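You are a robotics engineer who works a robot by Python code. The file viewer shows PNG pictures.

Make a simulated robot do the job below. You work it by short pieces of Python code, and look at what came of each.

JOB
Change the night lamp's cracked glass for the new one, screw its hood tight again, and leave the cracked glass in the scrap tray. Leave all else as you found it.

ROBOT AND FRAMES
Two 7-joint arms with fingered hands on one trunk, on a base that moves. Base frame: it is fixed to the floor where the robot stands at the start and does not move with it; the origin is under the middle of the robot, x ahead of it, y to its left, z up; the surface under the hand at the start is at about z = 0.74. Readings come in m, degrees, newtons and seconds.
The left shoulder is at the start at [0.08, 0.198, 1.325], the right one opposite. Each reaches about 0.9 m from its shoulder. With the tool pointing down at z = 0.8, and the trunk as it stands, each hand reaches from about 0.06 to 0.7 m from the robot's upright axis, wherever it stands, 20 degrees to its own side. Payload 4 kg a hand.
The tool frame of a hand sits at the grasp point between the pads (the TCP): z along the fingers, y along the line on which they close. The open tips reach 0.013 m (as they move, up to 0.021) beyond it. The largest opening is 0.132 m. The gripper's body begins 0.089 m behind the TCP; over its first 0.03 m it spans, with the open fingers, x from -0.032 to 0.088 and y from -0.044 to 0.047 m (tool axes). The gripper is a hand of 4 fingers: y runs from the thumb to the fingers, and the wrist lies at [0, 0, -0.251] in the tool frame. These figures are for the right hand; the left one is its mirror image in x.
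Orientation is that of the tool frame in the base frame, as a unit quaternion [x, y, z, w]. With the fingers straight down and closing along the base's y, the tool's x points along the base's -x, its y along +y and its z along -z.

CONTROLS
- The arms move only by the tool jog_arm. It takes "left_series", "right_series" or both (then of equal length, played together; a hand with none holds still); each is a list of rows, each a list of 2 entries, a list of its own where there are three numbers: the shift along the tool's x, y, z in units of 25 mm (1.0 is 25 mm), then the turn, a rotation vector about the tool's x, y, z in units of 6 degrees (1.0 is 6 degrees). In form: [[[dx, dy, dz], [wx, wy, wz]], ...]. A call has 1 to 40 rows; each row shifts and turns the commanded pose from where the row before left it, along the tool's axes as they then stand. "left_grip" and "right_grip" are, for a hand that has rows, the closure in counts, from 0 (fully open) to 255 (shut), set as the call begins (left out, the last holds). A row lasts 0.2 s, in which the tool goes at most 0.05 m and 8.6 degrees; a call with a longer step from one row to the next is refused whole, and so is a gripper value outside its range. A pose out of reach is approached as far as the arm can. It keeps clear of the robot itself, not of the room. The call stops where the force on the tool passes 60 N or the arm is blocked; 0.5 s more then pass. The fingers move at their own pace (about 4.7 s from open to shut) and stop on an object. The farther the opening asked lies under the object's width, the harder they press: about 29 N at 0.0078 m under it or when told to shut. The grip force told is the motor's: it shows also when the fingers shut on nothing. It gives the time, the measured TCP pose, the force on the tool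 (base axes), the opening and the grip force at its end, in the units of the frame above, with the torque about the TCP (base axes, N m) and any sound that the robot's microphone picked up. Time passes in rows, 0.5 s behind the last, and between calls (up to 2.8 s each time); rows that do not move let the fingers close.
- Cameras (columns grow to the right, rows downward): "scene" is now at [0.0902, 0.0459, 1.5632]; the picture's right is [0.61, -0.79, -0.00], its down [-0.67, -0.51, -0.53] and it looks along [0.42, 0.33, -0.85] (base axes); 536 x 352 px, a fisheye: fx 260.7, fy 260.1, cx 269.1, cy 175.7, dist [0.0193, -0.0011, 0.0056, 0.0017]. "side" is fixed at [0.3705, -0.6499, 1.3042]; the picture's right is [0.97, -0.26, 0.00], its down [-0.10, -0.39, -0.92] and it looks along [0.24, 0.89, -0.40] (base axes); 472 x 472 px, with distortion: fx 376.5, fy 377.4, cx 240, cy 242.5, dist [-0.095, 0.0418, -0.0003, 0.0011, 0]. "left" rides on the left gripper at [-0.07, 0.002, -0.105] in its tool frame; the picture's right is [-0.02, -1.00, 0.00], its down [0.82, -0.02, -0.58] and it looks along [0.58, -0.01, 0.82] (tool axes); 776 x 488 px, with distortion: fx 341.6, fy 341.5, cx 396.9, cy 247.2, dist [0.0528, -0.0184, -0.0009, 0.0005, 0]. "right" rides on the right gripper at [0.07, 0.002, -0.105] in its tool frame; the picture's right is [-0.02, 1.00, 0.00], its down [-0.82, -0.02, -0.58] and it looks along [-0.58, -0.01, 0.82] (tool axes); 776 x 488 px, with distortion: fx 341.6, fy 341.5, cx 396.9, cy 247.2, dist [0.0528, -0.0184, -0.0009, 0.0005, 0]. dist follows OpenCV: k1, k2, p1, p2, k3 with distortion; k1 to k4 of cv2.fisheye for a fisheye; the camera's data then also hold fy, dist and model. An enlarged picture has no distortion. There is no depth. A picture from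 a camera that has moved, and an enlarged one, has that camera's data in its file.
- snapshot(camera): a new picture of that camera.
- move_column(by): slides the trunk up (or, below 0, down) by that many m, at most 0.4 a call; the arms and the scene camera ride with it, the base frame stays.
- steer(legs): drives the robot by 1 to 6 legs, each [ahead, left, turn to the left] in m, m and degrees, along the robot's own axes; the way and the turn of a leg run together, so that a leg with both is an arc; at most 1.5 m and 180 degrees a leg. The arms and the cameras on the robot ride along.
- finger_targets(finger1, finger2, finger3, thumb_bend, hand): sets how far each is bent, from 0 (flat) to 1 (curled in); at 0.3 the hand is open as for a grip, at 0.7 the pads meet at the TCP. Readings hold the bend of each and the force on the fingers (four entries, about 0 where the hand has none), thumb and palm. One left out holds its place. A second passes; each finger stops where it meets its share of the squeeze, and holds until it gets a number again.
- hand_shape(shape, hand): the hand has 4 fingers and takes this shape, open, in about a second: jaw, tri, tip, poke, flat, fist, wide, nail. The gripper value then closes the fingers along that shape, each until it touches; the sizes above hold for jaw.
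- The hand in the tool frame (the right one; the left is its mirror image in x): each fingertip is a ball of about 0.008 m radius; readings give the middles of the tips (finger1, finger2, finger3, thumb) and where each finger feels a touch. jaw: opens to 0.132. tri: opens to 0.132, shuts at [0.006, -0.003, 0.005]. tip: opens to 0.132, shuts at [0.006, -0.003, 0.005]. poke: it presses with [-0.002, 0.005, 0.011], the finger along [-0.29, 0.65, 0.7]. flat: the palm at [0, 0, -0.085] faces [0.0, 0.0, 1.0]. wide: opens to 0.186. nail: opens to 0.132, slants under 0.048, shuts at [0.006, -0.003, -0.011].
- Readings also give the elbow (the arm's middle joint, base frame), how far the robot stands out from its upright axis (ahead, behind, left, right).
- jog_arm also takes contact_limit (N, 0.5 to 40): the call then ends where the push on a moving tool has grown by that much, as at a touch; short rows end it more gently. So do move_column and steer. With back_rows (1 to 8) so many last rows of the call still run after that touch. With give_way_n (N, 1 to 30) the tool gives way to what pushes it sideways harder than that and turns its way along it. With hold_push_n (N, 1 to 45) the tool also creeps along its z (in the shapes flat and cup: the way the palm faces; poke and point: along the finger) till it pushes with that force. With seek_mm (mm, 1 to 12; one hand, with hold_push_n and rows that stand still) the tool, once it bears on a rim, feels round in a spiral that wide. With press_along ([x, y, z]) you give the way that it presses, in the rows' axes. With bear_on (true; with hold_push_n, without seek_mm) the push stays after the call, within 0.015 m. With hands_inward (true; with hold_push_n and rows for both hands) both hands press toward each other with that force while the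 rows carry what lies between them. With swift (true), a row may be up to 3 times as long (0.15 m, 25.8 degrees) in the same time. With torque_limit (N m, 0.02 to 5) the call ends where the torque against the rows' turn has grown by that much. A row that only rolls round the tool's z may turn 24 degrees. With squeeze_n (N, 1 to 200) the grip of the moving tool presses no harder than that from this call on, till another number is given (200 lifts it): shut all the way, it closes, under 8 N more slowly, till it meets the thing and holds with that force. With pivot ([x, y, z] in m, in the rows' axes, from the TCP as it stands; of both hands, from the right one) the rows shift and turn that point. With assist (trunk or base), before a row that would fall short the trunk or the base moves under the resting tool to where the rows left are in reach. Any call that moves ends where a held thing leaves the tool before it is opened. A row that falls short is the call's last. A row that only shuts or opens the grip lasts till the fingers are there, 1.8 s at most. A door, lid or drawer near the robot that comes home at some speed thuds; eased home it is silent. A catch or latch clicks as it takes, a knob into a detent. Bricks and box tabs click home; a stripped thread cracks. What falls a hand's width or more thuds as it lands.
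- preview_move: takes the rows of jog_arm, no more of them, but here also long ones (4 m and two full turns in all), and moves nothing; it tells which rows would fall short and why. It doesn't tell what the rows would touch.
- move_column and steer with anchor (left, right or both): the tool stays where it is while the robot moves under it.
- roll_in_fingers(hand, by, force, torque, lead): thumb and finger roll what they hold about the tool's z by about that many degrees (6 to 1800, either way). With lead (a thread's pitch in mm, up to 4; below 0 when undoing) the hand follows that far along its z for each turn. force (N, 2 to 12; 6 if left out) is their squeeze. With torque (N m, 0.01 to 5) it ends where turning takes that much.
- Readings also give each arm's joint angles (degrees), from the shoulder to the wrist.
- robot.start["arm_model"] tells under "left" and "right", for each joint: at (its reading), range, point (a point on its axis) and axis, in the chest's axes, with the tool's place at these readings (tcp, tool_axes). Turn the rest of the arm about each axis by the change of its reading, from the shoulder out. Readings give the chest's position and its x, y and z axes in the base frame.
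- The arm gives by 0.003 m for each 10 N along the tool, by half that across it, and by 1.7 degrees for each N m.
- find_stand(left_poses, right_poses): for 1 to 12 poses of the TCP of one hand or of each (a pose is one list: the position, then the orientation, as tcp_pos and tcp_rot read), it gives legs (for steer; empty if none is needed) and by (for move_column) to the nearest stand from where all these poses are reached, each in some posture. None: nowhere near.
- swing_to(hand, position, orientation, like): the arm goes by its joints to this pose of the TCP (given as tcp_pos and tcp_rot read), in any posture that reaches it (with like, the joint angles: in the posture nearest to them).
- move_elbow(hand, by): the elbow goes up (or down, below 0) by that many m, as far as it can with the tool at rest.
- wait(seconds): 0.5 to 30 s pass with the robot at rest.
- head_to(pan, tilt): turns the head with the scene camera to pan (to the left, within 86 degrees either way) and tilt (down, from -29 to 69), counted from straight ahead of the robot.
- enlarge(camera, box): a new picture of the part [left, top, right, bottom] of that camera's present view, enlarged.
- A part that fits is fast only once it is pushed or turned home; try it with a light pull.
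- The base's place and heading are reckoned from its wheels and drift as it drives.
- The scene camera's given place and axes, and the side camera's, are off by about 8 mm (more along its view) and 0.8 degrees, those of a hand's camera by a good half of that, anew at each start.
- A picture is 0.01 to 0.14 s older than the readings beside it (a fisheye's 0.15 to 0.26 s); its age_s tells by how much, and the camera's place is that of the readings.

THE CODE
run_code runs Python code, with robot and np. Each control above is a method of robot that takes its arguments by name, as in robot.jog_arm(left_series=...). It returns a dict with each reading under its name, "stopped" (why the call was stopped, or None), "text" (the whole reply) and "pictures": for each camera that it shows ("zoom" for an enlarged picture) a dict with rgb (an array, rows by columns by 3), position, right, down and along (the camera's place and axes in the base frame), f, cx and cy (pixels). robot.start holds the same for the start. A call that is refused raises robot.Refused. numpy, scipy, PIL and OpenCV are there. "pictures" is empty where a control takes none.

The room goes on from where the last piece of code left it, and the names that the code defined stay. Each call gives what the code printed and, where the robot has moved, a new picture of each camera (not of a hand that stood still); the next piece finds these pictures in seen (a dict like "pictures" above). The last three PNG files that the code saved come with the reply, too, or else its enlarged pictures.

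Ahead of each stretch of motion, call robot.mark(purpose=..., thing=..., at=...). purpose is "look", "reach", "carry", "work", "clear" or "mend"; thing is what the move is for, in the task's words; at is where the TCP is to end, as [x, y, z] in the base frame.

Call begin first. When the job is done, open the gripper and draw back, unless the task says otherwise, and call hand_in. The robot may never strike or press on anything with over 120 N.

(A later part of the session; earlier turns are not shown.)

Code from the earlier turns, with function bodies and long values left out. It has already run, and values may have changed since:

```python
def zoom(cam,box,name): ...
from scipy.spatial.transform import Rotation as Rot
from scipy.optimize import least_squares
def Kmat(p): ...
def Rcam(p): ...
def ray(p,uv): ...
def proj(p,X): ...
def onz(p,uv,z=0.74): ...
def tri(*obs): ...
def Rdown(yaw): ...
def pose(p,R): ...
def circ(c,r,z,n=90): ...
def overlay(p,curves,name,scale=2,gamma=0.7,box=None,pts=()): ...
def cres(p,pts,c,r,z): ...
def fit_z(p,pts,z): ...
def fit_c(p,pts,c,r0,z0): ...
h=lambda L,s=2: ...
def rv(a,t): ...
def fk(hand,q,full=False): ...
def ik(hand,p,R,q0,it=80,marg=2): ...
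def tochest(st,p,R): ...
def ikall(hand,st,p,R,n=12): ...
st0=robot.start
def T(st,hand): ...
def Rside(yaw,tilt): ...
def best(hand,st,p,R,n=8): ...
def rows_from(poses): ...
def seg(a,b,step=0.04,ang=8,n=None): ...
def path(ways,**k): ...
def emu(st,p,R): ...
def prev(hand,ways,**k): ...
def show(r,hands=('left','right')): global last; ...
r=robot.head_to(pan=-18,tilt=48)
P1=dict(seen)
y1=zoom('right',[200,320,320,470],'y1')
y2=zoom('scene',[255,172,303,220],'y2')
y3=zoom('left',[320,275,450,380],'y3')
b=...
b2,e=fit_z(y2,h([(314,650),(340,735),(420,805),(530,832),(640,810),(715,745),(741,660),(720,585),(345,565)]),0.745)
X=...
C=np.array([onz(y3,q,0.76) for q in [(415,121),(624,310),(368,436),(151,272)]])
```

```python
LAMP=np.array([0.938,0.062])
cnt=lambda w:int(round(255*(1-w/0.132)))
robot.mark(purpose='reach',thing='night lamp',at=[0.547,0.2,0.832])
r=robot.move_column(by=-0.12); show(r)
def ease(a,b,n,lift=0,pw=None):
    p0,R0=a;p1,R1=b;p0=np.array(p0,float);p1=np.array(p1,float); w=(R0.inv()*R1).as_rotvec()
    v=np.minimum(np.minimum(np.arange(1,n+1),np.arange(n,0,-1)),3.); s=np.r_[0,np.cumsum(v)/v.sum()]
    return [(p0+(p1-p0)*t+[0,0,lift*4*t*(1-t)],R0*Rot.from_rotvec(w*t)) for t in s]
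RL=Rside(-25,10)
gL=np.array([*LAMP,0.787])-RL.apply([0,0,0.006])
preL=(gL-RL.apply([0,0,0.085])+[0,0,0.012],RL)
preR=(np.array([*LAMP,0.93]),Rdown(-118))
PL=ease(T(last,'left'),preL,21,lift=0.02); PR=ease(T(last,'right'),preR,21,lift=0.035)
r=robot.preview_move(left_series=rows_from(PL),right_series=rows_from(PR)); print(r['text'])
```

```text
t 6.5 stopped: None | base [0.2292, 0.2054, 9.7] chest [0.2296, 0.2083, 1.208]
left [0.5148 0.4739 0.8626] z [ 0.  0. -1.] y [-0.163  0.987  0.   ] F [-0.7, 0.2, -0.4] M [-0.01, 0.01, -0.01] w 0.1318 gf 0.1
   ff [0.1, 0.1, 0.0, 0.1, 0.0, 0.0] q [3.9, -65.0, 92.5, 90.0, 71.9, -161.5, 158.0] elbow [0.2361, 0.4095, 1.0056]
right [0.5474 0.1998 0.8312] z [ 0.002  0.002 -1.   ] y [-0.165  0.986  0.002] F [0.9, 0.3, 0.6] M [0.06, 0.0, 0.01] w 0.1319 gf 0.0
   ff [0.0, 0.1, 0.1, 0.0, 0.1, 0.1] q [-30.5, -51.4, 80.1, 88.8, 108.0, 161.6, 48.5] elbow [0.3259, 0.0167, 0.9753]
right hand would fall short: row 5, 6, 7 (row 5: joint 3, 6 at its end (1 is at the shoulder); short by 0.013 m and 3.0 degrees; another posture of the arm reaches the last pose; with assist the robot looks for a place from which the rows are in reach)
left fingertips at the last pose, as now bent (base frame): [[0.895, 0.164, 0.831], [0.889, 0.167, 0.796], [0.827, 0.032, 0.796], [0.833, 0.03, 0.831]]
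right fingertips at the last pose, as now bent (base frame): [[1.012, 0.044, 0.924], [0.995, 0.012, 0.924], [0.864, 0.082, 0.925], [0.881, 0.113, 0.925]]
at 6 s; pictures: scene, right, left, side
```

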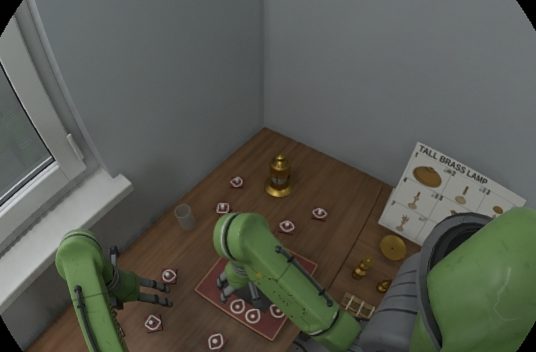

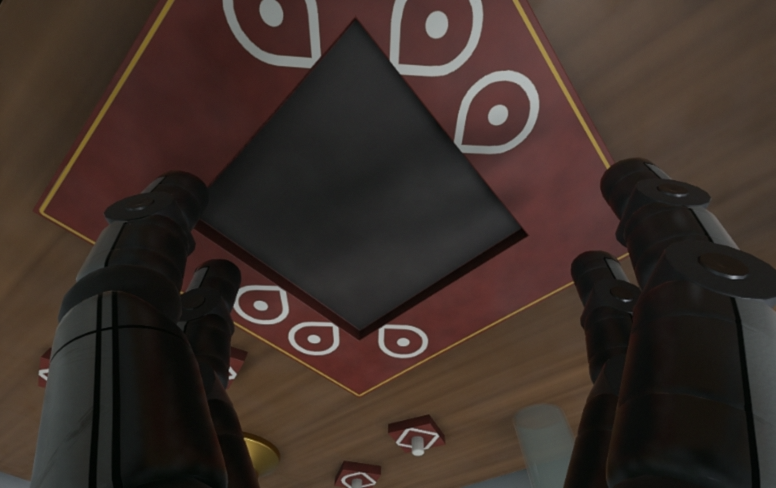

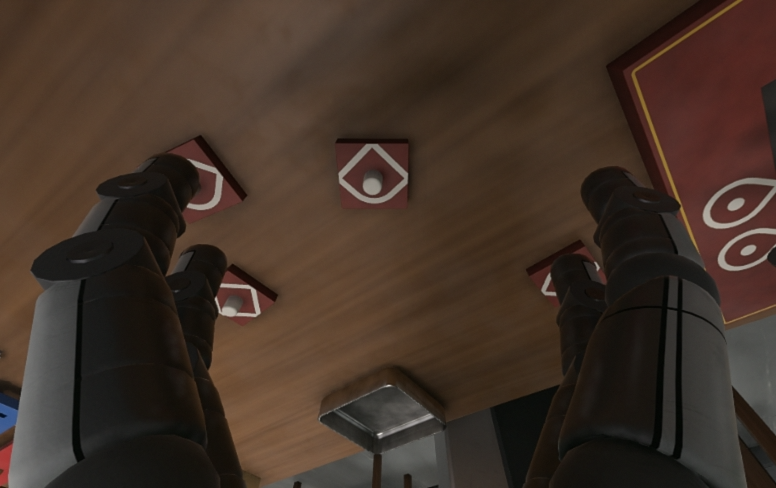

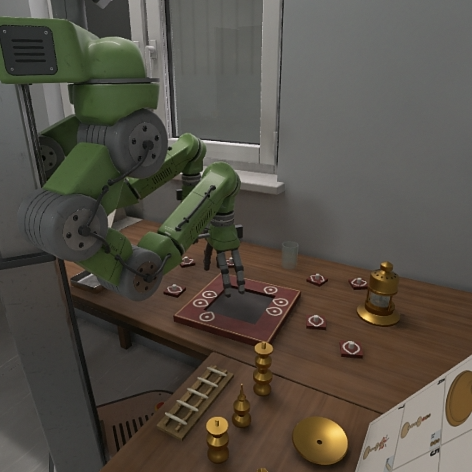

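```python
P2=dict(seen); r2=last
PR=ease(T(last,'right'),preR,21)
z0=PR[0][0][2]; zE=0.93
for p,R in PR:
    t=(p[2]-z0)/(zE-z0); s=min(1,t/0.85); p[2]=z0+(zE-z0)*(3*s*s-2*s**3)
r=robot.preview_move(left_series=rows_from(PL),right_series=rows_from(PR)); print(r['text'])
if 'every row is in reach' in r['text']:
    robot.mark(purpose='reach',thing="night lamp's hood",at=[float(x) for x in preR[0]])
    r=robot.jog_arm(left_series=rows_from(PL),right_series=rows_from(PR),left_grip=cnt(0.104),right_grip=cnt(0.092)); show(r)
    print(r['left_fingertips'],r['right_fingertips'])
```

```text
every row is in reach
left fingertips at the last pose, as now bent (base frame): [[0.895, 0.164, 0.831], [0.889, 0.167, 0.796], [0.827, 0.032, 0.796], [0.833, 0.03, 0.831]]
right fingertips at the last pose, as now bent (base frame): [[1.012, 0.044, 0.925], [0.995, 0.012, 0.925], [0.865, 0.082, 0.925], [0.881, 0.113, 0.925]]
t 11.9 stopped: None | base [0.2292, 0.2054, 9.7] chest [0.2326, 0.2072, 1.2036]
   left joints allow a turn about the tool's z of : [360.0, -50.0]
   right joints allow a turn about the tool's z of : [30.0, -330.0]
left [0.8566 0.1003 0.8149] z [ 0.895 -0.409 -0.179] y [0.416 0.909 0.001] F [-0.3, 0.0, -0.2] M [0.01, 0.02, -0.01] w 0.101 gf 0.1
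   ff [0.1, 0.0, 0.0, 0.0, 0.1, 0.1] q [-40.7, 4.5, 16.2, 70.3, -26.2, -15.0, 124.2] elbow [0.3676, 0.3589, 0.8925]
right [0.9371 0.0628 0.9307] z [-0.003 -0.002 -1.   ] y [ 0.883 -0.469 -0.002] F [0.2, 0.0, -0.3] M [0.02, 0.0, 0.0] w 0.0873 gf 0.1
   ff [0.0, 0.0, 0.1, 0.0, 0.0, 0.0] q [6.0, 48.1, 37.2, 24.6, 124.4, 142.0, 156.1] elbow [0.6365, 0.0448, 1.1135]
[[-0.0174, 0.0595, 0.0053], [0.0177, 0.0597, 0.005], [0.017, -0.0603, 0.0049], [-0.018, -0.0603, 0.0045]] [[0.0182, 0.0538, 0.0047], [-0.0178, 0.0539, 0.005], [-0.0179, -0.054, 0.0053], [0.0177, -0.0541, 0.0054]]
at 12 s; pictures: scene, right, left, side
```

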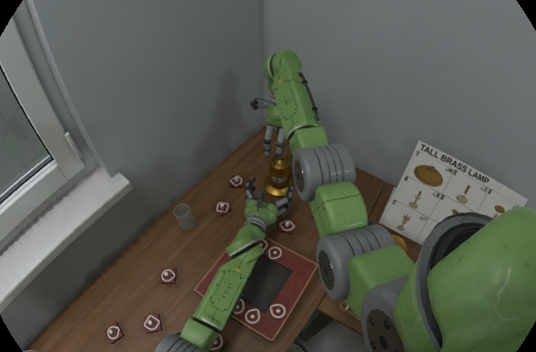

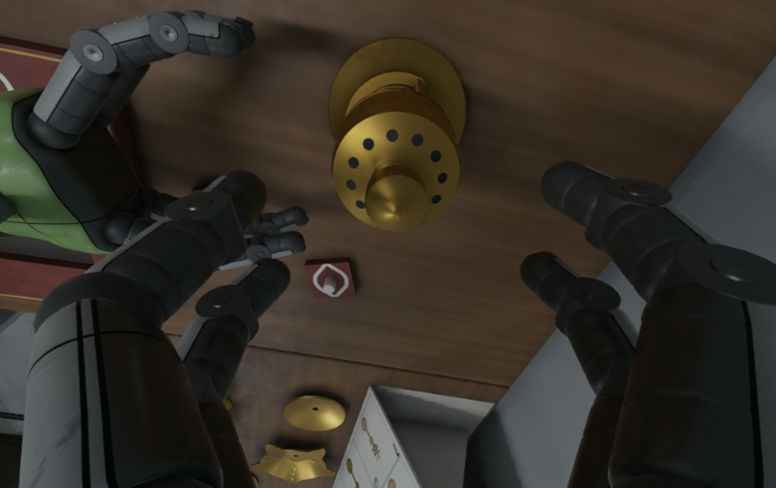

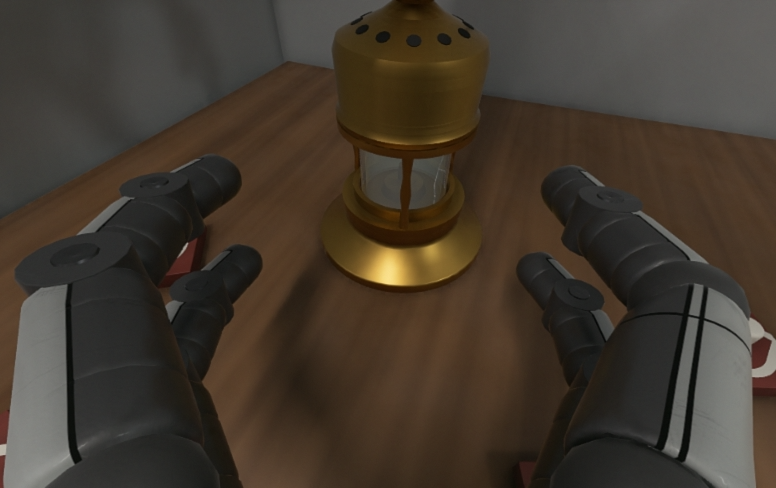

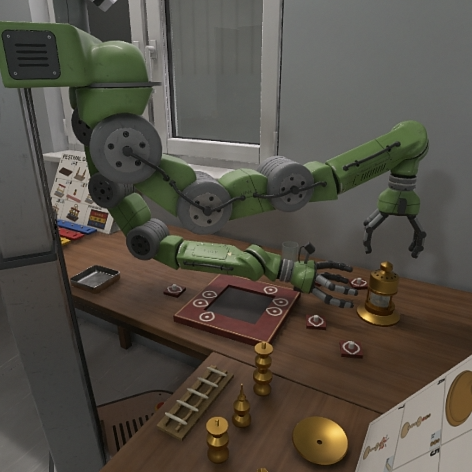

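```python
P3=dict(seen); r3=last
def sil(p,c,r,n=60):
    d=c-p['position']; L=np.linalg.norm(d); d/=L; u=np.cross(d,p['down']);u/=np.linalg.norm(u);v=np.cross(d,u)
    a=np.linspace(0,2*np.pi,n,endpoint=False); rr=r*np.sqrt(1-(r/L)**2)
    return c-d*r*r/L+rr*(np.outer(np.cos(a),u)+np.outer(np.sin(a),v))
def tips(st,hand):
    p,R=T(st,hand); return p+R.apply(st[hand+'_fingertips'])
PROF=[(0.055,0.745),(0.0378,0.774),(0.037,0.818),(0.037,0.822),(0.0342,0.857),(0.015,0.886)]
for hd,nm in (('left','o1'),('right','o2')):
    cs=[sil(P3[hd],c,0.008) for c in np.r_[tips(r3,hd),tips(r3,'left')]]+[circ(LAMP,a,b) for a,b in PROF]
    overlay(P3[hd],cs,nm,scale=3,box=[170,0,630,320])
```

```text
at 12 s; pictures: o1.png, o2.png
```

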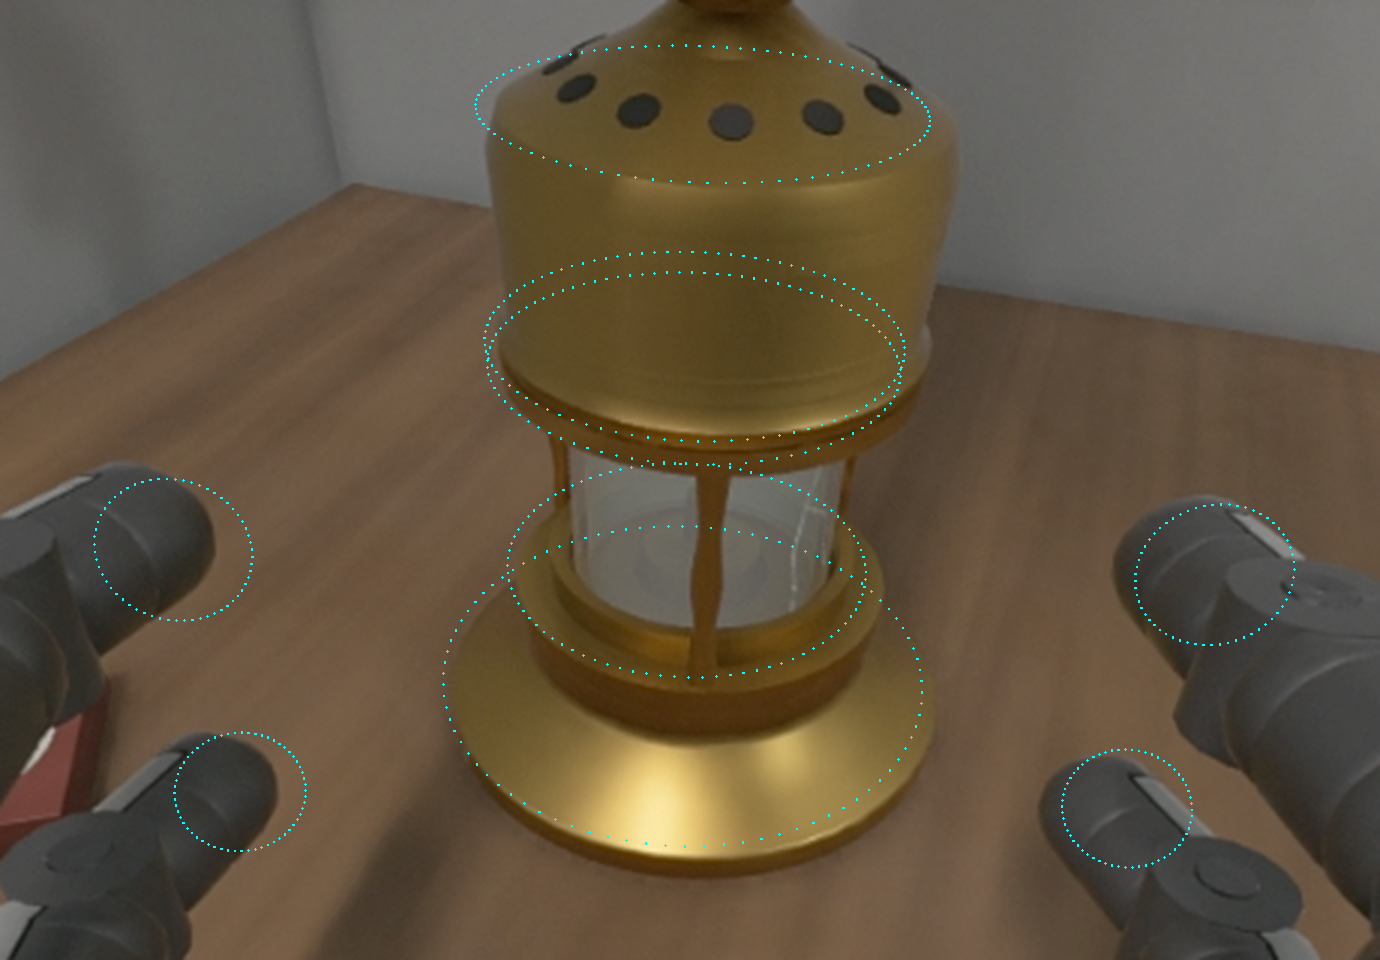

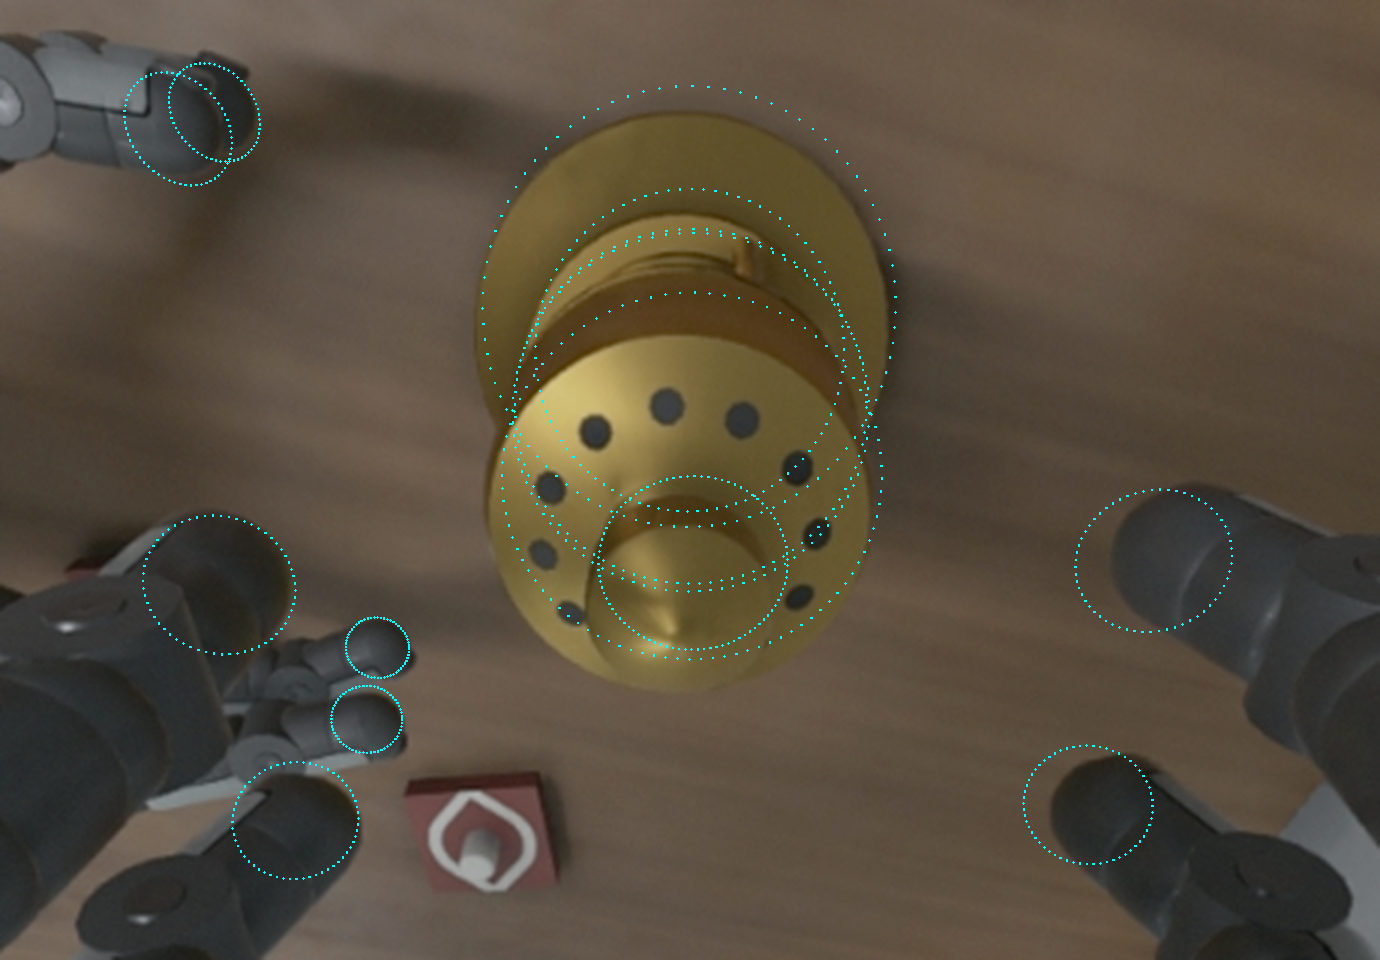

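```python
def corr(p,d):
    q=dict(p); R=Rcam(p); q['position']=np.array(p['position'])+R@d[:3]
    R2=R@Rot.from_rotvec(d[3:]).as_matrix(); q['right'],q['down'],q['along']=R2.T; return q
def blob(p,uv,rad=7,dark=False):
    g=p['rgb'].astype(float)[:,:,1]; u,v=uv
    for _ in range(3):
        x0=max(0,int(round(u))-rad);y0=max(0,int(round(v))-rad); w=g[y0:int(round(v))+rad+1,x0:int(round(u))+rad+1]
        Y,X=np.mgrid[y0:y0+w.shape[0],x0:x0+w.shape[1]]; m=(X-u)**2+(Y-v)**2<=rad*rad
        a=np.clip((w-w[m].min())/(w[m].max()-w[m].min())*2-0.5,0,1)*m
        u,v=(a*X).sum()/a.sum(),(a*Y).sum()/a.sum()
    return (u,v)
k3=lambda L:h(L,3)+[170,0]
ballobs=[('left',P3['left'],tips(r3,'left')[0],k3([(150,467),(185,484),(207,510),(215,540),(205,572),(185,592)])),
 ('left',P3['left'],tips(r3,'left')[1],k3([(220,733),(250,742),(272,768),(277,792),(268,820)])),
 ('left',P3['left'],tips(r3,'left')[2],k3([(1095,755),(1065,765),(1045,787),(1039,810),(1047,838)])),
 ('left',P3['left'],tips(r3,'left')[3],k3([(1180,497),(1145,512),(1121,540),(1114,568),(1124,602)])),
 ('right',P3['right'],tips(r3,'right')[0],k3([(1180,487),(1145,502),(1120,528),(1111,560),(1122,595),(1142,614)])),
 ('right',P3['right'],tips(r3,'right')[1],k3([(1110,759),(1078,769),(1056,792),(1051,815),(1062,845),(1080,862)])),
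 ('right',P3['right'],tips(r3,'right')[2],k3([(305,774),(335,785),(355,806),(359,830),(348,858)])),
 ('right',P3['right'],tips(r3,'right')[3],k3([(220,515),(255,528),(281,555),(290,585),(280,618),(260,638)])),
 ('right',P3['right'],tips(r3,'left')[3],k3([(365,694),(388,701),(402,722)])),
 ('right',P3['right'],tips(r3,'left')[2],k3([(378,620),(398,628),(410,648)])),
 ('right',P3['right'],tips(r3,'left')[0],k3([(180,173),(205,163),(219,130),(205,95)]))]
feat=[]
for a,b in [((420,14),(436,24)),((460,72),(498,115)),((300,218),(260,305)),((336,247),(314,339)),((401,251),(404,342))]:
    big=a[1]<100
    feat.append([('right',P1['right'],blob(P1['right'],a,12 if big else 8)),('right',P2['right'],blob(P2['right'],b,19 if big else 10))])
feat+= [[('right',P1['right'],(161,141)),('right',P2['right'],(39,210))],
        [('right',P1['right'],(369,298)),('right',P2['right'],(359,395))],
        [('right',P1['right'],(567,163)),('left',P1['left'],(547,47)),('left',P2['left'],(623,73))],
        [('left',P1['left'],(379,129)),('left',P2['left'],(373,186))],
        [('left',P1['left'],(272,234)),('left',P2['left'],(228,311))],
        [('right',P1['right'],(281,471)),('left',P3['left'],tuple(k3([(355,183)])[0]))]]
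holes=[('right',P3['right'],k3([(799,597),(817,534),(797,468),(742,420),(667,406),(595,432),(550,488),(543,554)])),
       ('left',P3['left'],k3([(575,88),(639,111),(731,121),(823,117),(882,99)]))]
circs=[('left',P3['left'],0,k3([(455,700),(490,780),(580,840),(690,860),(800,845),(890,795),(934,715),(920,640)])),
       ('right',P3['right'],0,k3([(474,335),(495,235),(570,145),(680,113),(790,142),(865,225),(890,330)])),
       ('left',P3['left'],1,k3([(519,570),(550,635),(620,675),(760,683),(840,655),(884,590)])),
       ('right',P3['right'],1,k3([(535,320),(580,250),(680,215),(790,255)])),
       ('right',P3['right'],2,k3([(492,500),(520,412),(590,353),(680,335),(770,355),(840,420),(868,510),(845,610),(780,668),(540,635)])),
       ('left',P3['left'],3,k3([(515,397),(560,425),(630,447),(720,453),(800,445),(870,422)]))]
def cres2(p,pts,c,r,z):
    return np.array([np.linalg.norm(onz(p,q,z)[:2]-c)-r for q in pts])
F0=[tri(*[(p,uv) for _,p,uv in f])[0] for f in feat]
def resid(x):
    D={'left':x[:6],'right':x[6:12]}; c=x[12:14]; prof=x[14:22].reshape(4,2); hr,hz,ha=x[22:25]; rb=x[25]; F=x[26:].reshape(-1,3)
    out=[x[:3]/0.003,x[3:6]/0.006,x[6:9]/0.003,x[9:12]/0.006,[(rb-0.008)/0.0003]]
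    for hd,p,cc,pts in ballobs:
        q=corr(p,D[hd]); out.append([(np.linalg.norm(np.cross(cc-q['position'],ray(q,uv)[1]))-rb)/0.0007 for uv in pts])
    for f,X in zip(feat,F):
        for hd,p,uv in f: out.append((proj(corr(p,D[hd]),X)[0]-uv)/1.0)
    for hd,p,pts in holes:
        q=corr(p,D[hd]); a=np.radians(ha+30*np.arange(12)); U=proj(q,np.c_[c[0]+hr*np.cos(a),c[1]+hr*np.sin(a),np.full(12,hz)])
        for uv,i in zip(pts,hidx[hd]): out.append((U[i]-uv)/1.5)
    for hd,p,i,pts in circs: out.append(cres2(corr(p,D[hd]),pts,c,*prof[i])/0.0008)
    return np.concatenate([np.ravel(o) for o in out])
hidx={}
for hd,p,pts in holes:
    cc,_=fit_z(p,pts,0.862); A=[np.degrees(np.arctan2(*(onz(p,q,0.862)[:2]-cc[:2])[::-1])) for q in pts]; print(hd,cc,np.round(A))
    hidx[hd]=[int(round((a-6)/30))%12 for a in A]
x0=np.r_[np.zeros(12),0.933,0.057,0.055,0.745,0.0378,0.774,0.034,0.857,0.037,0.822,0.0243,0.862,6,0.008,np.ravel(F0)]
f=least_squares(resid,x0,x_scale='jac'); x=f.x
print(np.std(f.fun)); print('L',x[:6],'R',x[6:12]); print('c',x[12:14],x[14:22].reshape(4,2),x[22:26]); print(x[26:].reshape(-1,3))
CAL={'left':x[:6].copy(),'right':x[6:12].copy()}
```

```text
right [0.9325 0.057  0.0249] [-55. -25.   5.  35.  65.  95. 125. 155.]
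left [0.9346 0.0597 0.0247] [  94.  125.  155. -175. -146.]
0.6142962870583358
L [ 0.0034  0.0007  0.0004  0.0003  0.0013 -0.004 ] R [-0.0008 -0.0007  0.0055  0.0018 -0.0051  0.0025]
c [0.9314 0.058 ] [[0.0549 0.7455]
 [0.0382 0.775 ]
 [0.0339 0.8585]
 [0.0388 0.8229]] [0.0241 0.8619 5.3092 0.0076]
[[0.4871 0.2078 0.7629]
 [0.518  0.244  0.7619]
 [0.6631 0.1201 0.7614]
 [0.6941 0.1563 0.7609]
 [0.6888 0.2236 0.7607]
 [0.603  0.0088 0.7628]
 [0.7595 0.1961 0.7633]
 [0.5751 0.3566 0.7578]
 [0.4884 0.4799 0.7679]
 [0.3475 0.5808 0.761 ]
 [1.239  0.069  0.7552]]
at 12 s; pictures: none, as the robot has not moved
```

```python
LAMP=x[12:14].copy()
C=lambda p,hd:corr(p,CAL[hd])
CMD={'left':PL[-1],'right':PR[-1]}
def go(L=None,R=None,**k):
    a={}
    if L is not None: a['left_series']=rows_from(L)
    if R is not None: a['right_series']=rows_from(R)
    r=robot.jog_arm(**a,**k); show(r)
    for hd,P in (('left',L),('right',R)):
        if P is not None: CMD[hd]=P[-1] if r['stopped'] is None else T(r,hd)
    return r
hold=lambda hd,n:[CMD[hd]]*(n+1)
fl=lambda v:[float(t) for t in v]
gL=np.array([*LAMP,0.788])-0.004*np.array([np.cos(np.radians(-25)),np.sin(np.radians(-25)),0])
gR=np.array([*LAMP,0.850])
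robot.mark(purpose='reach',thing="night lamp's foot and hood",at=fl(gL))
r=go(ease(CMD['left'],(gL,RL),8),ease(CMD['right'],(gR,Rdown(-118)),8))
print(tips(r,'left'))
if r['stopped'] is None and np.linalg.norm(T(r,'left')[0]-gL)<0.003:
    r=go(hold('left',2),left_grip=cnt(0.064)); print(r['left_fingertips']); print(tips(r,'left'))
```

```text
t 13.8 stopped: None | base [0.2292, 0.2054, 9.7] chest [0.2331, 0.2068, 1.2036]
   left hand out of reach, approached as far as the arm can : row 7 (row 7: joint 7 at its end (1 is at the shoulder); short by 0.006 m and 0.0 degrees)
   left joints allow a turn about the tool's z of : [360.0, 0.0]
   right joints allow a turn about the tool's z of : [10.0, -340.0]
left [0.9194 0.0643 0.7927] z [ 0.895 -0.408 -0.179] y [0.415 0.91  0.   ] F [0.7, 0.0, -0.2] M [0.01, 0.01, 0.01] w 0.101 gf 0.1
   ff [0.0, 0.1, 0.1, 0.0, 0.0, 0.0] q [-40.5, 32.6, -10.4, 59.4, -72.9, -7.5, 167.6] elbow [0.4344, 0.3189, 0.9189]
right [0.9319 0.0583 0.8541] z [-0.006 -0.001 -1.   ] y [ 0.883 -0.469 -0.005] F [-0.5, -0.1, 1.0] M [0.0, 0.01, 0.0] w 0.0873 gf 0.1
   ff [0.0, 0.0, 0.0, 0.1, 0.0, 0.0] q [6.3, 42.7, 29.3, 33.0, 130.9, 132.9, 162.3] elbow [0.6272, 0.0422, 1.0625]
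[[0.9517 0.115  0.8089]
 [0.9458 0.1179 0.7744]
 [0.896  0.0087 0.7751]
 [0.9013 0.0063 0.8096]]
at 14 s; pictures: scene, right, left, side
```

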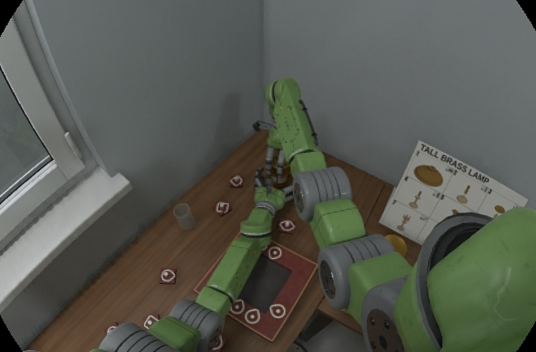

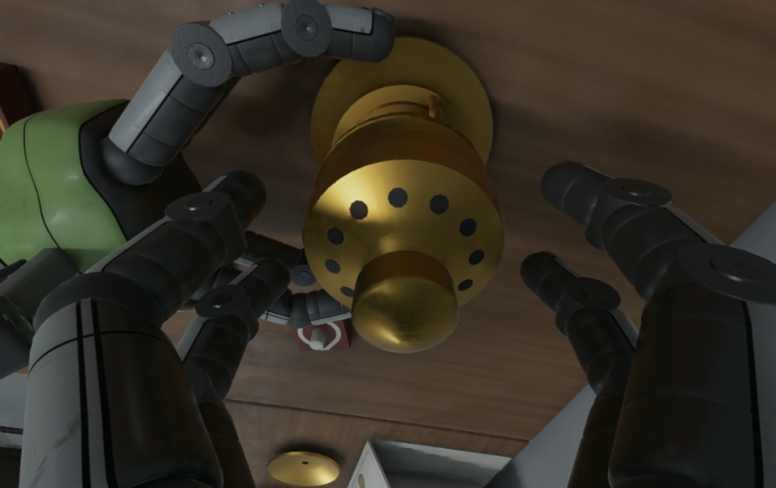

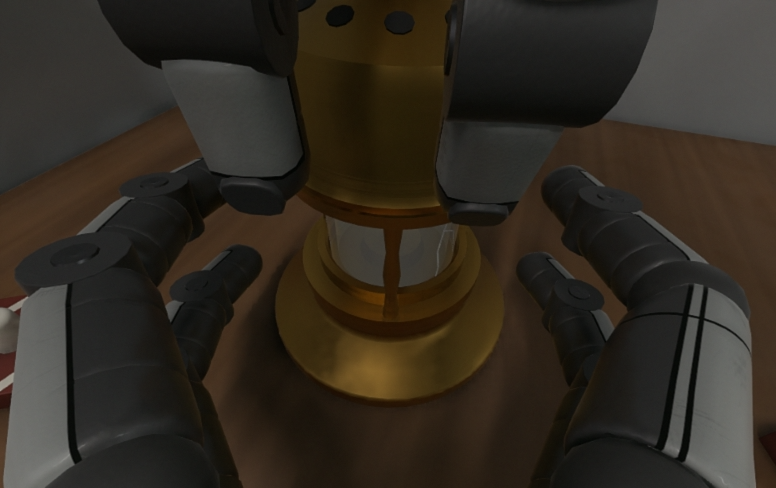

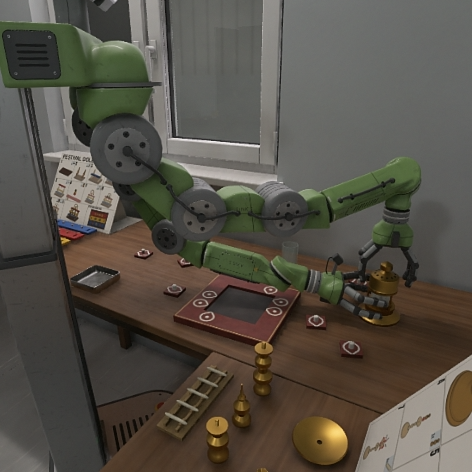

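```python
P4=dict(seen); r4=last
CMD={'left':T(last,'left'),'right':T(last,'right')}
stt=(0.2331,0.2068,9.7,1.2036)
for yaw,tilt in [(-25,10),(-25,11),(-25,12),(-27,11),(-28,12),(-30,11),(-33,10),(-25,13)]:
    q,e=ik('left',*tochest(stt,gL,Rside(yaw,tilt)),last['left_joint angles'])
    print(yaw,tilt,q.round(),round(e,4),prev('left',[CMD['left'],(gL,Rside(yaw,tilt))],n=3).split('\n')[0])
y=zoom('side',[305,225,425,335],'y1')
print(fit_z(C(P4['right'],'right'),[(466,284),(476,257),(468,227),(439,204),(398,197),(359,209),(335,236),(333,266)],0.8619))
print(fit_z(C(P4['left'],'left'),[(276,305),(290,352),(335,387),(390,399),(445,390),(490,355),(503,310),(490,268)],0.7455))
```

```text
-25 10 [-40.  36. -12.  56. -76.  -6. 170.] 0.0061 left hand would fall short: row 1, 2, 3 (row 1: joint 7 at its end (1 is at the shoulder); short by 0.003 m and 0.0 degrees; another posture of the arm reaches the last pose; with assist the robot looks for a place from which the rows are in reach)
-25 11 [-40.  36. -12.  56. -76.  -6. 170.] 0.0026 left hand would fall short: row 2 (row 2: joint 7 at its end (1 is at the shoulder); short by 0.005 m and 0.0 degrees; another posture of the arm reaches the last pose; with assist the robot looks for a place from which the rows are in reach)
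-25 12 [-40.  36. -11.  55. -72.  -6. 166.] 0.0002 every row is in reach
-27 11 [-39.  36. -12.  55. -78.  -3. 170.] 0.0011 left hand would fall short: row 3 (row 3: joint 7 at its end (1 is at the shoulder); short by 0.005 m and 1.0 degrees; another posture of the arm reaches the last pose; with assist the robot looks for a place from which the rows are in reach)
-28 12 [-39.  28.   5.  45. -65.  -1. 156.] 0.0003 every row is in reach
-30 11 [-38.  34.  -7.  52. -80.   2. 168.] 0.0003 every row is in reach
-33 10 [-36.  37. -12.  53. -74.   8. 159.] 0.0003 every row is in reach
-25 13 [-40.  34.  -7.  54. -56.  -7. 151.] 0.0003 every row is in reach
y1 (472, 472, 3) {'position': array([ 0.3705, -0.6499,  1.3042]), 'right': array([ 0.9663, -0.2576,  0.    ]), 'down': array([-0.1028, -0.3855, -0.917 ]), 'along': array([ 0.2362,  0.886 , -0.399 ]), 'f': 1427.1, 'cx': -246.9, 'cy': 90.2, 'age_s': 0.044}
(array([0.9303, 0.0553, 0.0244]), 0.2)
(array([0.9304, 0.0571, 0.0542]), 1.12)
at 14 s; pictures: scene, side, y1.png
```

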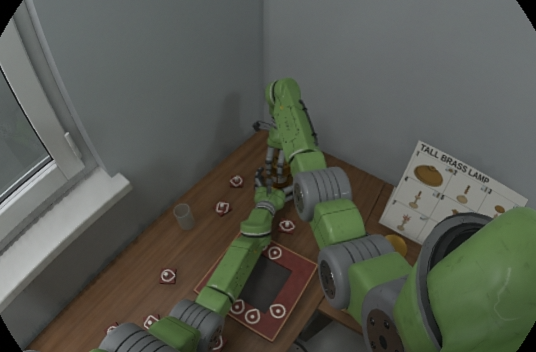

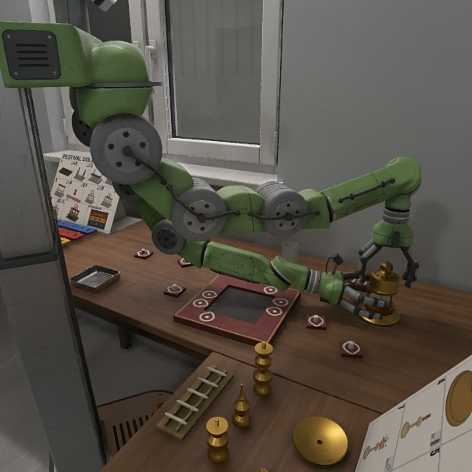

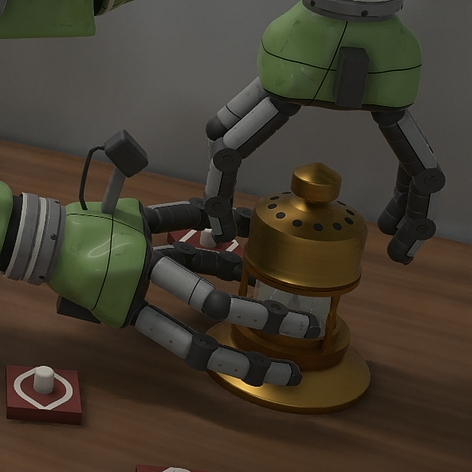

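```python
LAMP=np.array([0.9306,0.0566]); RL=Rside(-25,13); fwd=np.array([np.cos(np.radians(-25)),np.sin(np.radians(-25)),0])
gL=np.array([*LAMP,0.7885])-0.003*fwd; gR=np.array([*LAMP,0.851])
robot.mark(purpose='reach',thing="night lamp's foot and hood",at=fl(gL))
r=go(path([CMD['left'],(gL,RL)],n=3),path([CMD['right'],(gR,Rdown(-116))],n=3))
print(tips(r,'left'))
if r['stopped'] is None and np.linalg.norm(T(r,'left')[0]-gL)<0.003:
    r=go(hold('left',2),hold('right',2),left_grip=cnt(0.064),right_grip=cnt(0.08)); print(r['left_fingertips']); print(tips(r,'left'))
y=zoom('side',[305,225,425,335],'y1')
```

```text
t 15.3 stopped: None | base [0.2292, 0.2054, 9.7] chest [0.2331, 0.2068, 1.2036]
   left joints allow a turn about the tool's z of : [360.0, -20.0]
   right joints allow a turn about the tool's z of : [10.0, -340.0]
left [0.9276 0.0582 0.7873] z [ 0.882 -0.419 -0.217] y [ 0.429  0.903 -0.001] F [0.1, -1.1, 0.6] M [0.04, -0.01, -0.02] w 0.101 gf 0.0
   ff [0.0, 0.1, 0.0, 0.0, 0.0, 0.1] q [-40.1, 33.8, -7.1, 53.6, -58.9, -6.6, 153.2] elbow [0.4487, 0.3149, 0.9321]
right [0.9303 0.0564 0.8516] z [ 0.  0. -1.] y [ 0.898 -0.441  0.   ] F [-0.6, -0.7, 1.2] M [0.01, 0.02, 0.01] w 0.0873 gf 0.0
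   ff [0.0, 0.0, 0.0, 0.0, 0.1, 0.0] q [6.5, 41.1, 30.5, 33.8, 130.9, 133.0, 160.2] elbow [0.622, 0.0422, 1.059]
[[0.9612 0.1081 0.803 ]
 [0.9541 0.1117 0.7689]
 [0.9027 0.0032 0.7697]
 [0.9093 0.0002 0.804 ]]
t 17.6 stopped: None | base [0.2292, 0.2054, 9.7] chest [0.2345, 0.207, 1.2039]
   left_mean force : [0.56, 0.66, -0.23]
   left_touch : [None, [0.0172, 0.0379, 0.0051], [0.0184, -0.0359, 0.0058], None]
   right_mean force : [0.0, -0.05, -0.06]
   left joints allow a turn about the tool's z of : [360.0, -20.0]
   right joints allow a turn about the tool's z of : [10.0, -340.0]
left [0.9273 0.058  0.7875] z [ 0.881 -0.42  -0.22 ] y [ 0.43   0.903 -0.001] F [-0.9, 0.6, -1.9] M [0.02, 0.0, 0.01] w 0.0666 gf 0.0
   ff [0.0, 4.5, 3.0, 0.1, 0.1, 0.1] q [-40.1, 33.4, -6.4, 53.6, -57.7, -6.7, 152.1] elbow [0.4467, 0.3154, 0.9298]
right [0.9304 0.0565 0.8516] z [ 0.  0. -1.] y [ 0.898 -0.441  0.   ] F [-0.5, -0.2, -0.3] M [0.0, 0.03, 0.03] w 0.0796 gf 0.1
   ff [0.0, 0.0, 0.0, 0.1, 0.0, 0.1] q [6.5, 41.1, 30.6, 33.8, 130.9, 133.0, 160.2] elbow [0.622, 0.0422, 1.059]
[[-0.0191, 0.0403, 0.0067], [0.0177, 0.0441, 0.0056], [0.0177, -0.0416, 0.0055], [-0.0183, -0.0405, 0.0066]]
[[0.9543 0.0898 0.8046]
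 [0.9477 0.0971 0.769 ]
 [0.9107 0.0198 0.7691]
 [0.9193 0.0169 0.8039]]
y1 (472, 472, 3) {'position': array([ 0.3705, -0.6499,  1.3042]), 'right': array([ 0.9663, -0.2576,  0.    ]), 'down': array([-0.1028, -0.3855, -0.917 ]), 'along': array([ 0.2362,  0.886 , -0.399 ]), 'f': 1427.1, 'cx': -246.9, 'cy': 90.2, 'age_s': 0.042}
at 18 s; pictures: scene, right, left, side, y1.png
```

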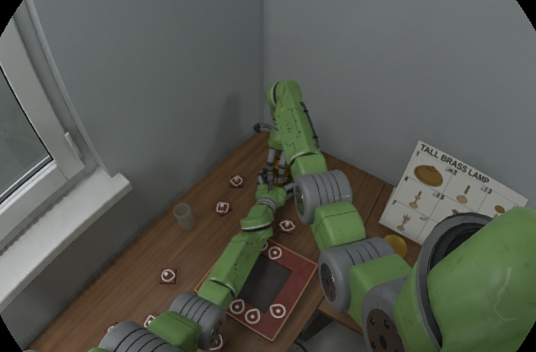

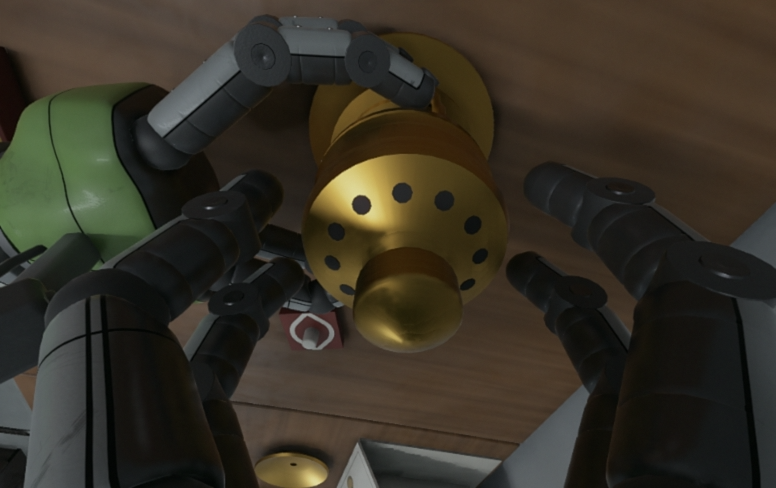

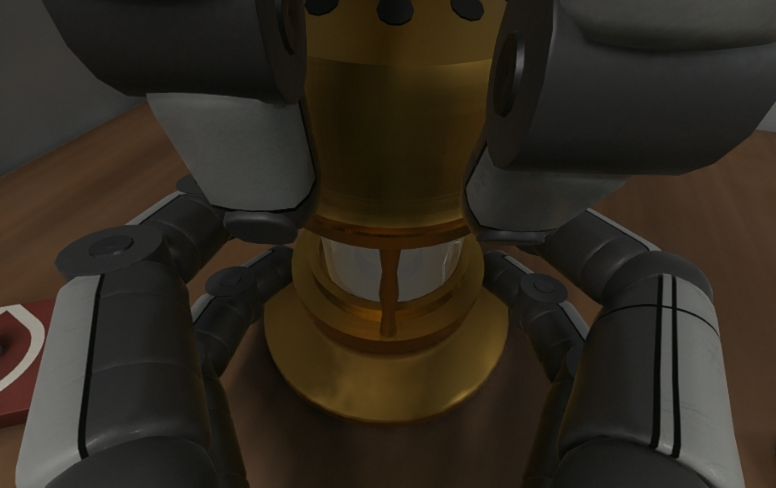

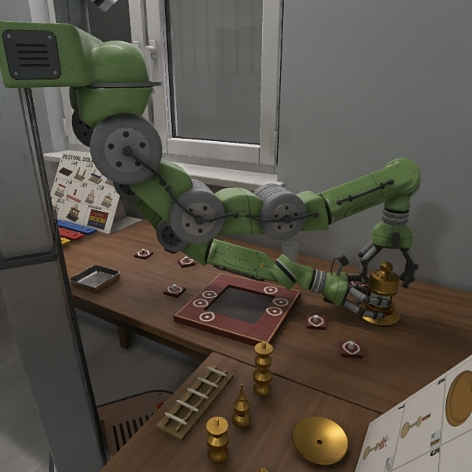

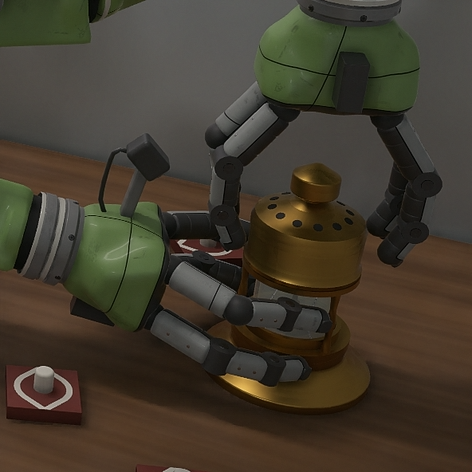

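```python
P5=dict(seen); r5=last; print(last['left_bend'])
robot.mark(purpose='reach',thing="night lamp's foot and hood",at=fl(gR))
r=robot.finger_targets(finger2=0.7,finger3=0.7,hand='left'); show(r); print(r['left_fingertips'],r['left_bend'])
r=go(R=hold('right',1),right_grip=255); print(r['right_fingertips'])
```

```text
[0.5, 0.48, 0.49, 0.51]
t 18.6 stopped: None | base [0.2291, 0.2054, 9.7] chest [0.2325, 0.2079, 1.2046]
   left_mean force : [-1.33, 1.87, 0.09]
   left_touch : [None, [0.0184, 0.0381, 0.0054], [0.0174, -0.0353, 0.0062], None]
   right_mean force : [0.26, 0.09, -0.15]
left [0.9252 0.0581 0.7872] z [ 0.881 -0.42  -0.218] y [ 0.43   0.903 -0.   ] F [-1.5, 2.7, 0.9] M [0.02, 0.05, 0.0] w 0.0656 gf 6.9
   ff [0.0, 7.3, 6.3, 0.1, 0.0, 0.0] q [-40.2, 33.3, -6.3, 53.5, -57.5, -6.8, 151.9] elbow [0.4467, 0.3154, 0.9298]
right [0.9301 0.0565 0.8518] z [ 0.  0. -1.] y [ 0.898 -0.441  0.   ] F [0.7, -0.7, 0.9] M [-0.01, -0.02, 0.01] w 0.0796 gf 0.0
   ff [0.0, 0.0, 0.0, 0.0, 0.0, 0.0] q [6.6, 41.2, 30.5, 33.8, 130.9, 133.0, 160.3] elbow [0.622, 0.0422, 1.059]
[[-0.0191, 0.0403, 0.0067], [0.0177, 0.0441, 0.0056], [0.0172, -0.041, 0.0057], [-0.0183, -0.0405, 0.0066]] [0.5, 0.48, 0.5, 0.51]
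t 21.0 stopped: None | base [0.2292, 0.2054, 9.7] chest [0.2325, 0.2076, 1.2045]
   left_mean force : [-2.31, 2.31, 0.62]
   left_touch : [None, [0.0182, 0.0391, 0.0055], [0.0173, -0.0356, 0.0061], None]
   right_mean force : [-0.02, -0.6, 0.04]
   right_touch : [[0.0157, 0.0332, 0.005], [-0.0157, 0.0324, 0.0045], [-0.0148, -0.0303, 0.005], [0.0182, -0.0311, 0.0047]]
   right joints allow a turn about the tool's z of : [10.0, -340.0]
left [0.9253 0.0579 0.7873] z [ 0.881 -0.42  -0.218] y [ 0.43   0.903 -0.   ] F [-2.1, 2.5, -0.3] M [0.05, 0.04, -0.01] w 0.0656 gf 6.9
   ff [0.0, 7.3, 6.2, 0.1, 0.1, 0.0] q [-40.2, 33.2, -6.1, 53.4, -57.1, -6.8, 151.4] elbow [0.4467, 0.3154, 0.9298]
right [0.9302 0.0562 0.8511] z [ 0.001 -0.002 -1.   ] y [ 0.898 -0.441  0.002] F [-2.5, -1.7, -0.6] M [-0.03, 0.0, 0.08] w 0.0555 gf 28.6
   ff [27.3, 27.0, 24.9, 0.1, 27.1, 0.0] q [6.5, 41.3, 30.3, 33.7, 131.0, 132.8, 160.3] elbow [0.622, 0.0422, 1.059]
[[0.0174, 0.0377, 0.0047], [-0.0181, 0.0364, 0.004], [-0.0187, -0.0335, 0.0053], [0.0194, -0.0368, 0.0051]]
at 21 s; pictures: scene, right, side
```

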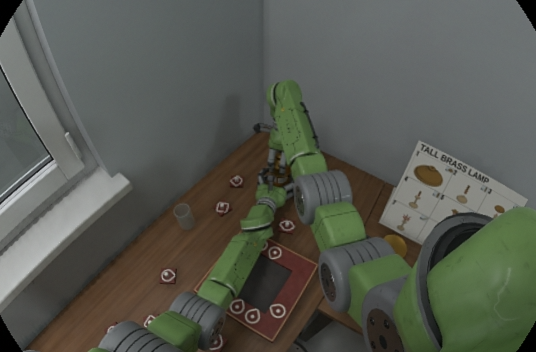

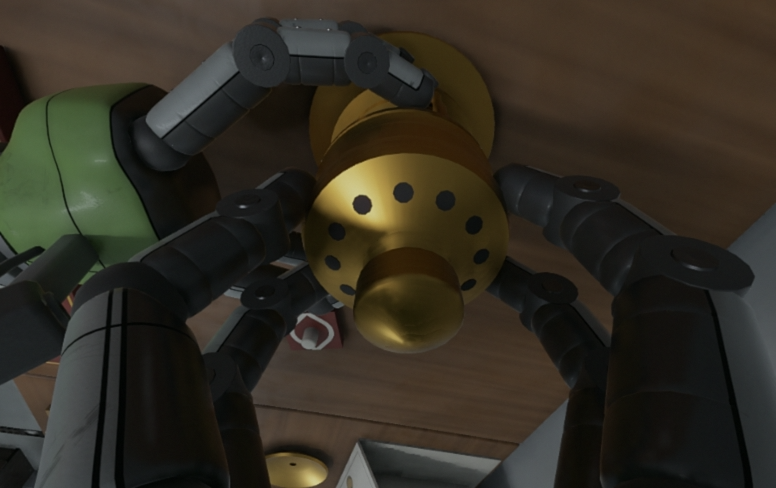

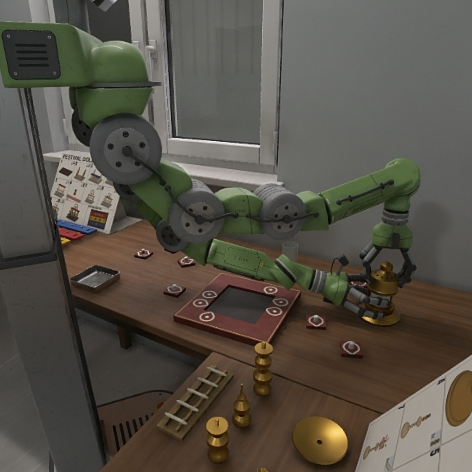

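```python
P6=dict(seen); r6=last
r=go(hold('left',1),left_grip=cnt(0.056)); print(r['left_fingertips'])
```

```text
t 22.1 stopped: None | base [0.2292, 0.2054, 9.7] chest [0.2345, 0.2075, 1.2033]
   left_mean force : [-0.21, 1.08, -0.9]
   left_touch : [None, [0.0173, 0.0381, 0.0051], [0.0181, -0.0357, 0.0057], None]
   right_mean force : [-2.53, -1.82, -0.02]
   right_touch : [[0.016, 0.0335, 0.0047], [-0.0156, 0.0319, 0.0047], [-0.0155, -0.0291, 0.0049], [0.0177, -0.0309, 0.0046]]
   left joints allow a turn about the tool's z of : [360.0, -20.0]
left [0.928  0.0574 0.7868] z [ 0.881 -0.42  -0.219] y [ 0.43   0.903 -0.001] F [0.0, 0.3, -0.7] M [-0.01, 0.01, -0.03] w 0.0625 gf 0.2
   ff [0.1, 5.9, 4.8, 0.0, 0.0, 0.0] q [-40.1, 33.0, -5.6, 53.1, -56.3, -6.7, 150.6] elbow [0.4467, 0.3154, 0.9298]
right [0.9304 0.0562 0.8511] z [ 0.001 -0.002 -1.   ] y [ 0.897 -0.442  0.002] F [-1.9, -2.0, -0.2] M [0.0, -0.02, 0.04] w 0.0555 gf 29.1
   ff [27.3, 27.1, 25.1, 0.1, 27.2, 0.0] q [6.5, 41.2, 30.5, 33.8, 130.9, 132.9, 160.2] elbow [0.6245, 0.0421, 1.0593]
[[-0.0181, 0.0377, 0.0056], [0.0177, 0.0441, 0.0056], [0.0175, -0.0417, 0.0064], [-0.0183, -0.0378, 0.0069]]
at 22 s; pictures: scene, side
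```

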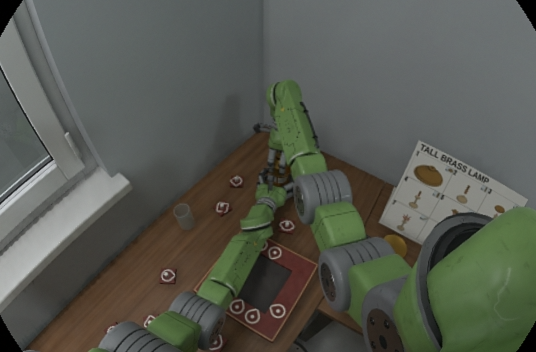

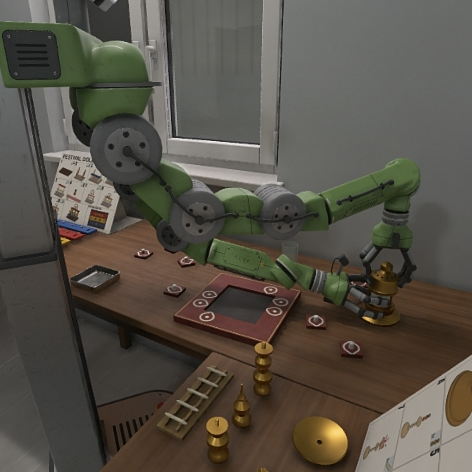

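```python
def turn(deg,n,dz=0.0,dxy=(0,0)):
    p,R=CMD['right']
    return [(p+np.array([dxy[0],dxy[1],dz])*i/n,Rot.from_euler('z',deg*i/n,degrees=True)*R) for i in range(n+1)]
def yawof(st,hd='right'):
    y=T(st,hd)[1].apply([0,1,0]); return round(float(np.degrees(np.arctan2(-y[0],y[1]))),2)
robot.mark(purpose='work',thing="night lamp's hood",at=fl(gR))
r=go(R=turn(4,2)); print(yawof(r),r['left_fingertips'],r['right_fingertips'])
w1=zoom('side',[340,252,420,332],'w1')
```

```text
t 23.0 stopped: None | base [0.2292, 0.2054, 9.7] chest [0.2345, 0.206, 1.2036]
   left_touch : [None, [0.0178, 0.0374, 0.0049], [0.0185, -0.0371, 0.006], None]
   right_touch : [[0.0161, 0.0332, 0.0041], [-0.0161, 0.0314, 0.0056], [-0.0158, -0.03, 0.0053], [0.0182, -0.0307, 0.0058]]
   right joints allow a turn about the tool's z of : [20.0, -340.0]
left [0.9273 0.0592 0.7881] z [ 0.882 -0.415 -0.222] y [0.426 0.905 0.001] F [2.2, 0.9, -2.1] M [-0.02, -0.03, 0.05] w 0.0608 gf 0.1
   ff [0.1, 12.1, 9.9, 0.0, 0.1, 0.0] q [-40.1, 32.9, -5.5, 53.3, -56.0, -7.0, 150.5] elbow [0.4467, 0.3154, 0.9298]
right [0.9308 0.0561 0.8512] z [ 0.001 -0.002 -1.   ] y [ 0.923 -0.386  0.002] F [-1.7, -2.1, -2.3] M [-0.05, -0.09, -0.21] w 0.0555 gf 29.9
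   ff [26.7, 27.8, 24.0, 0.0, 26.8, 0.0] q [6.5, 41.1, 31.0, 33.3, 130.9, 132.9, 156.7] elbow [0.6236, 0.0424, 1.0593]
-112.68 [[-0.018, 0.0362, 0.0048], [0.0182, 0.0427, 0.005], [0.0175, -0.0417, 0.0064], [-0.0186, -0.0364, 0.0054]] [[0.0174, 0.0377, 0.0047], [-0.0181, 0.0364, 0.004], [-0.0187, -0.0335, 0.0053], [0.0183, -0.035, 0.0049]]
w1 (472, 472, 3) {'position': array([ 0.3705, -0.6499,  1.3042]), 'right': array([ 0.9663, -0.2576,  0.    ]), 'down': array([-0.1028, -0.3855, -0.917 ]), 'along': array([ 0.2362,  0.886 , -0.399 ]), 'f': 2123.0, 'cx': -567.2, 'cy': -48.9, 'age_s': 0.02}
at 23 s; pictures: scene, right, side, w1.png
```

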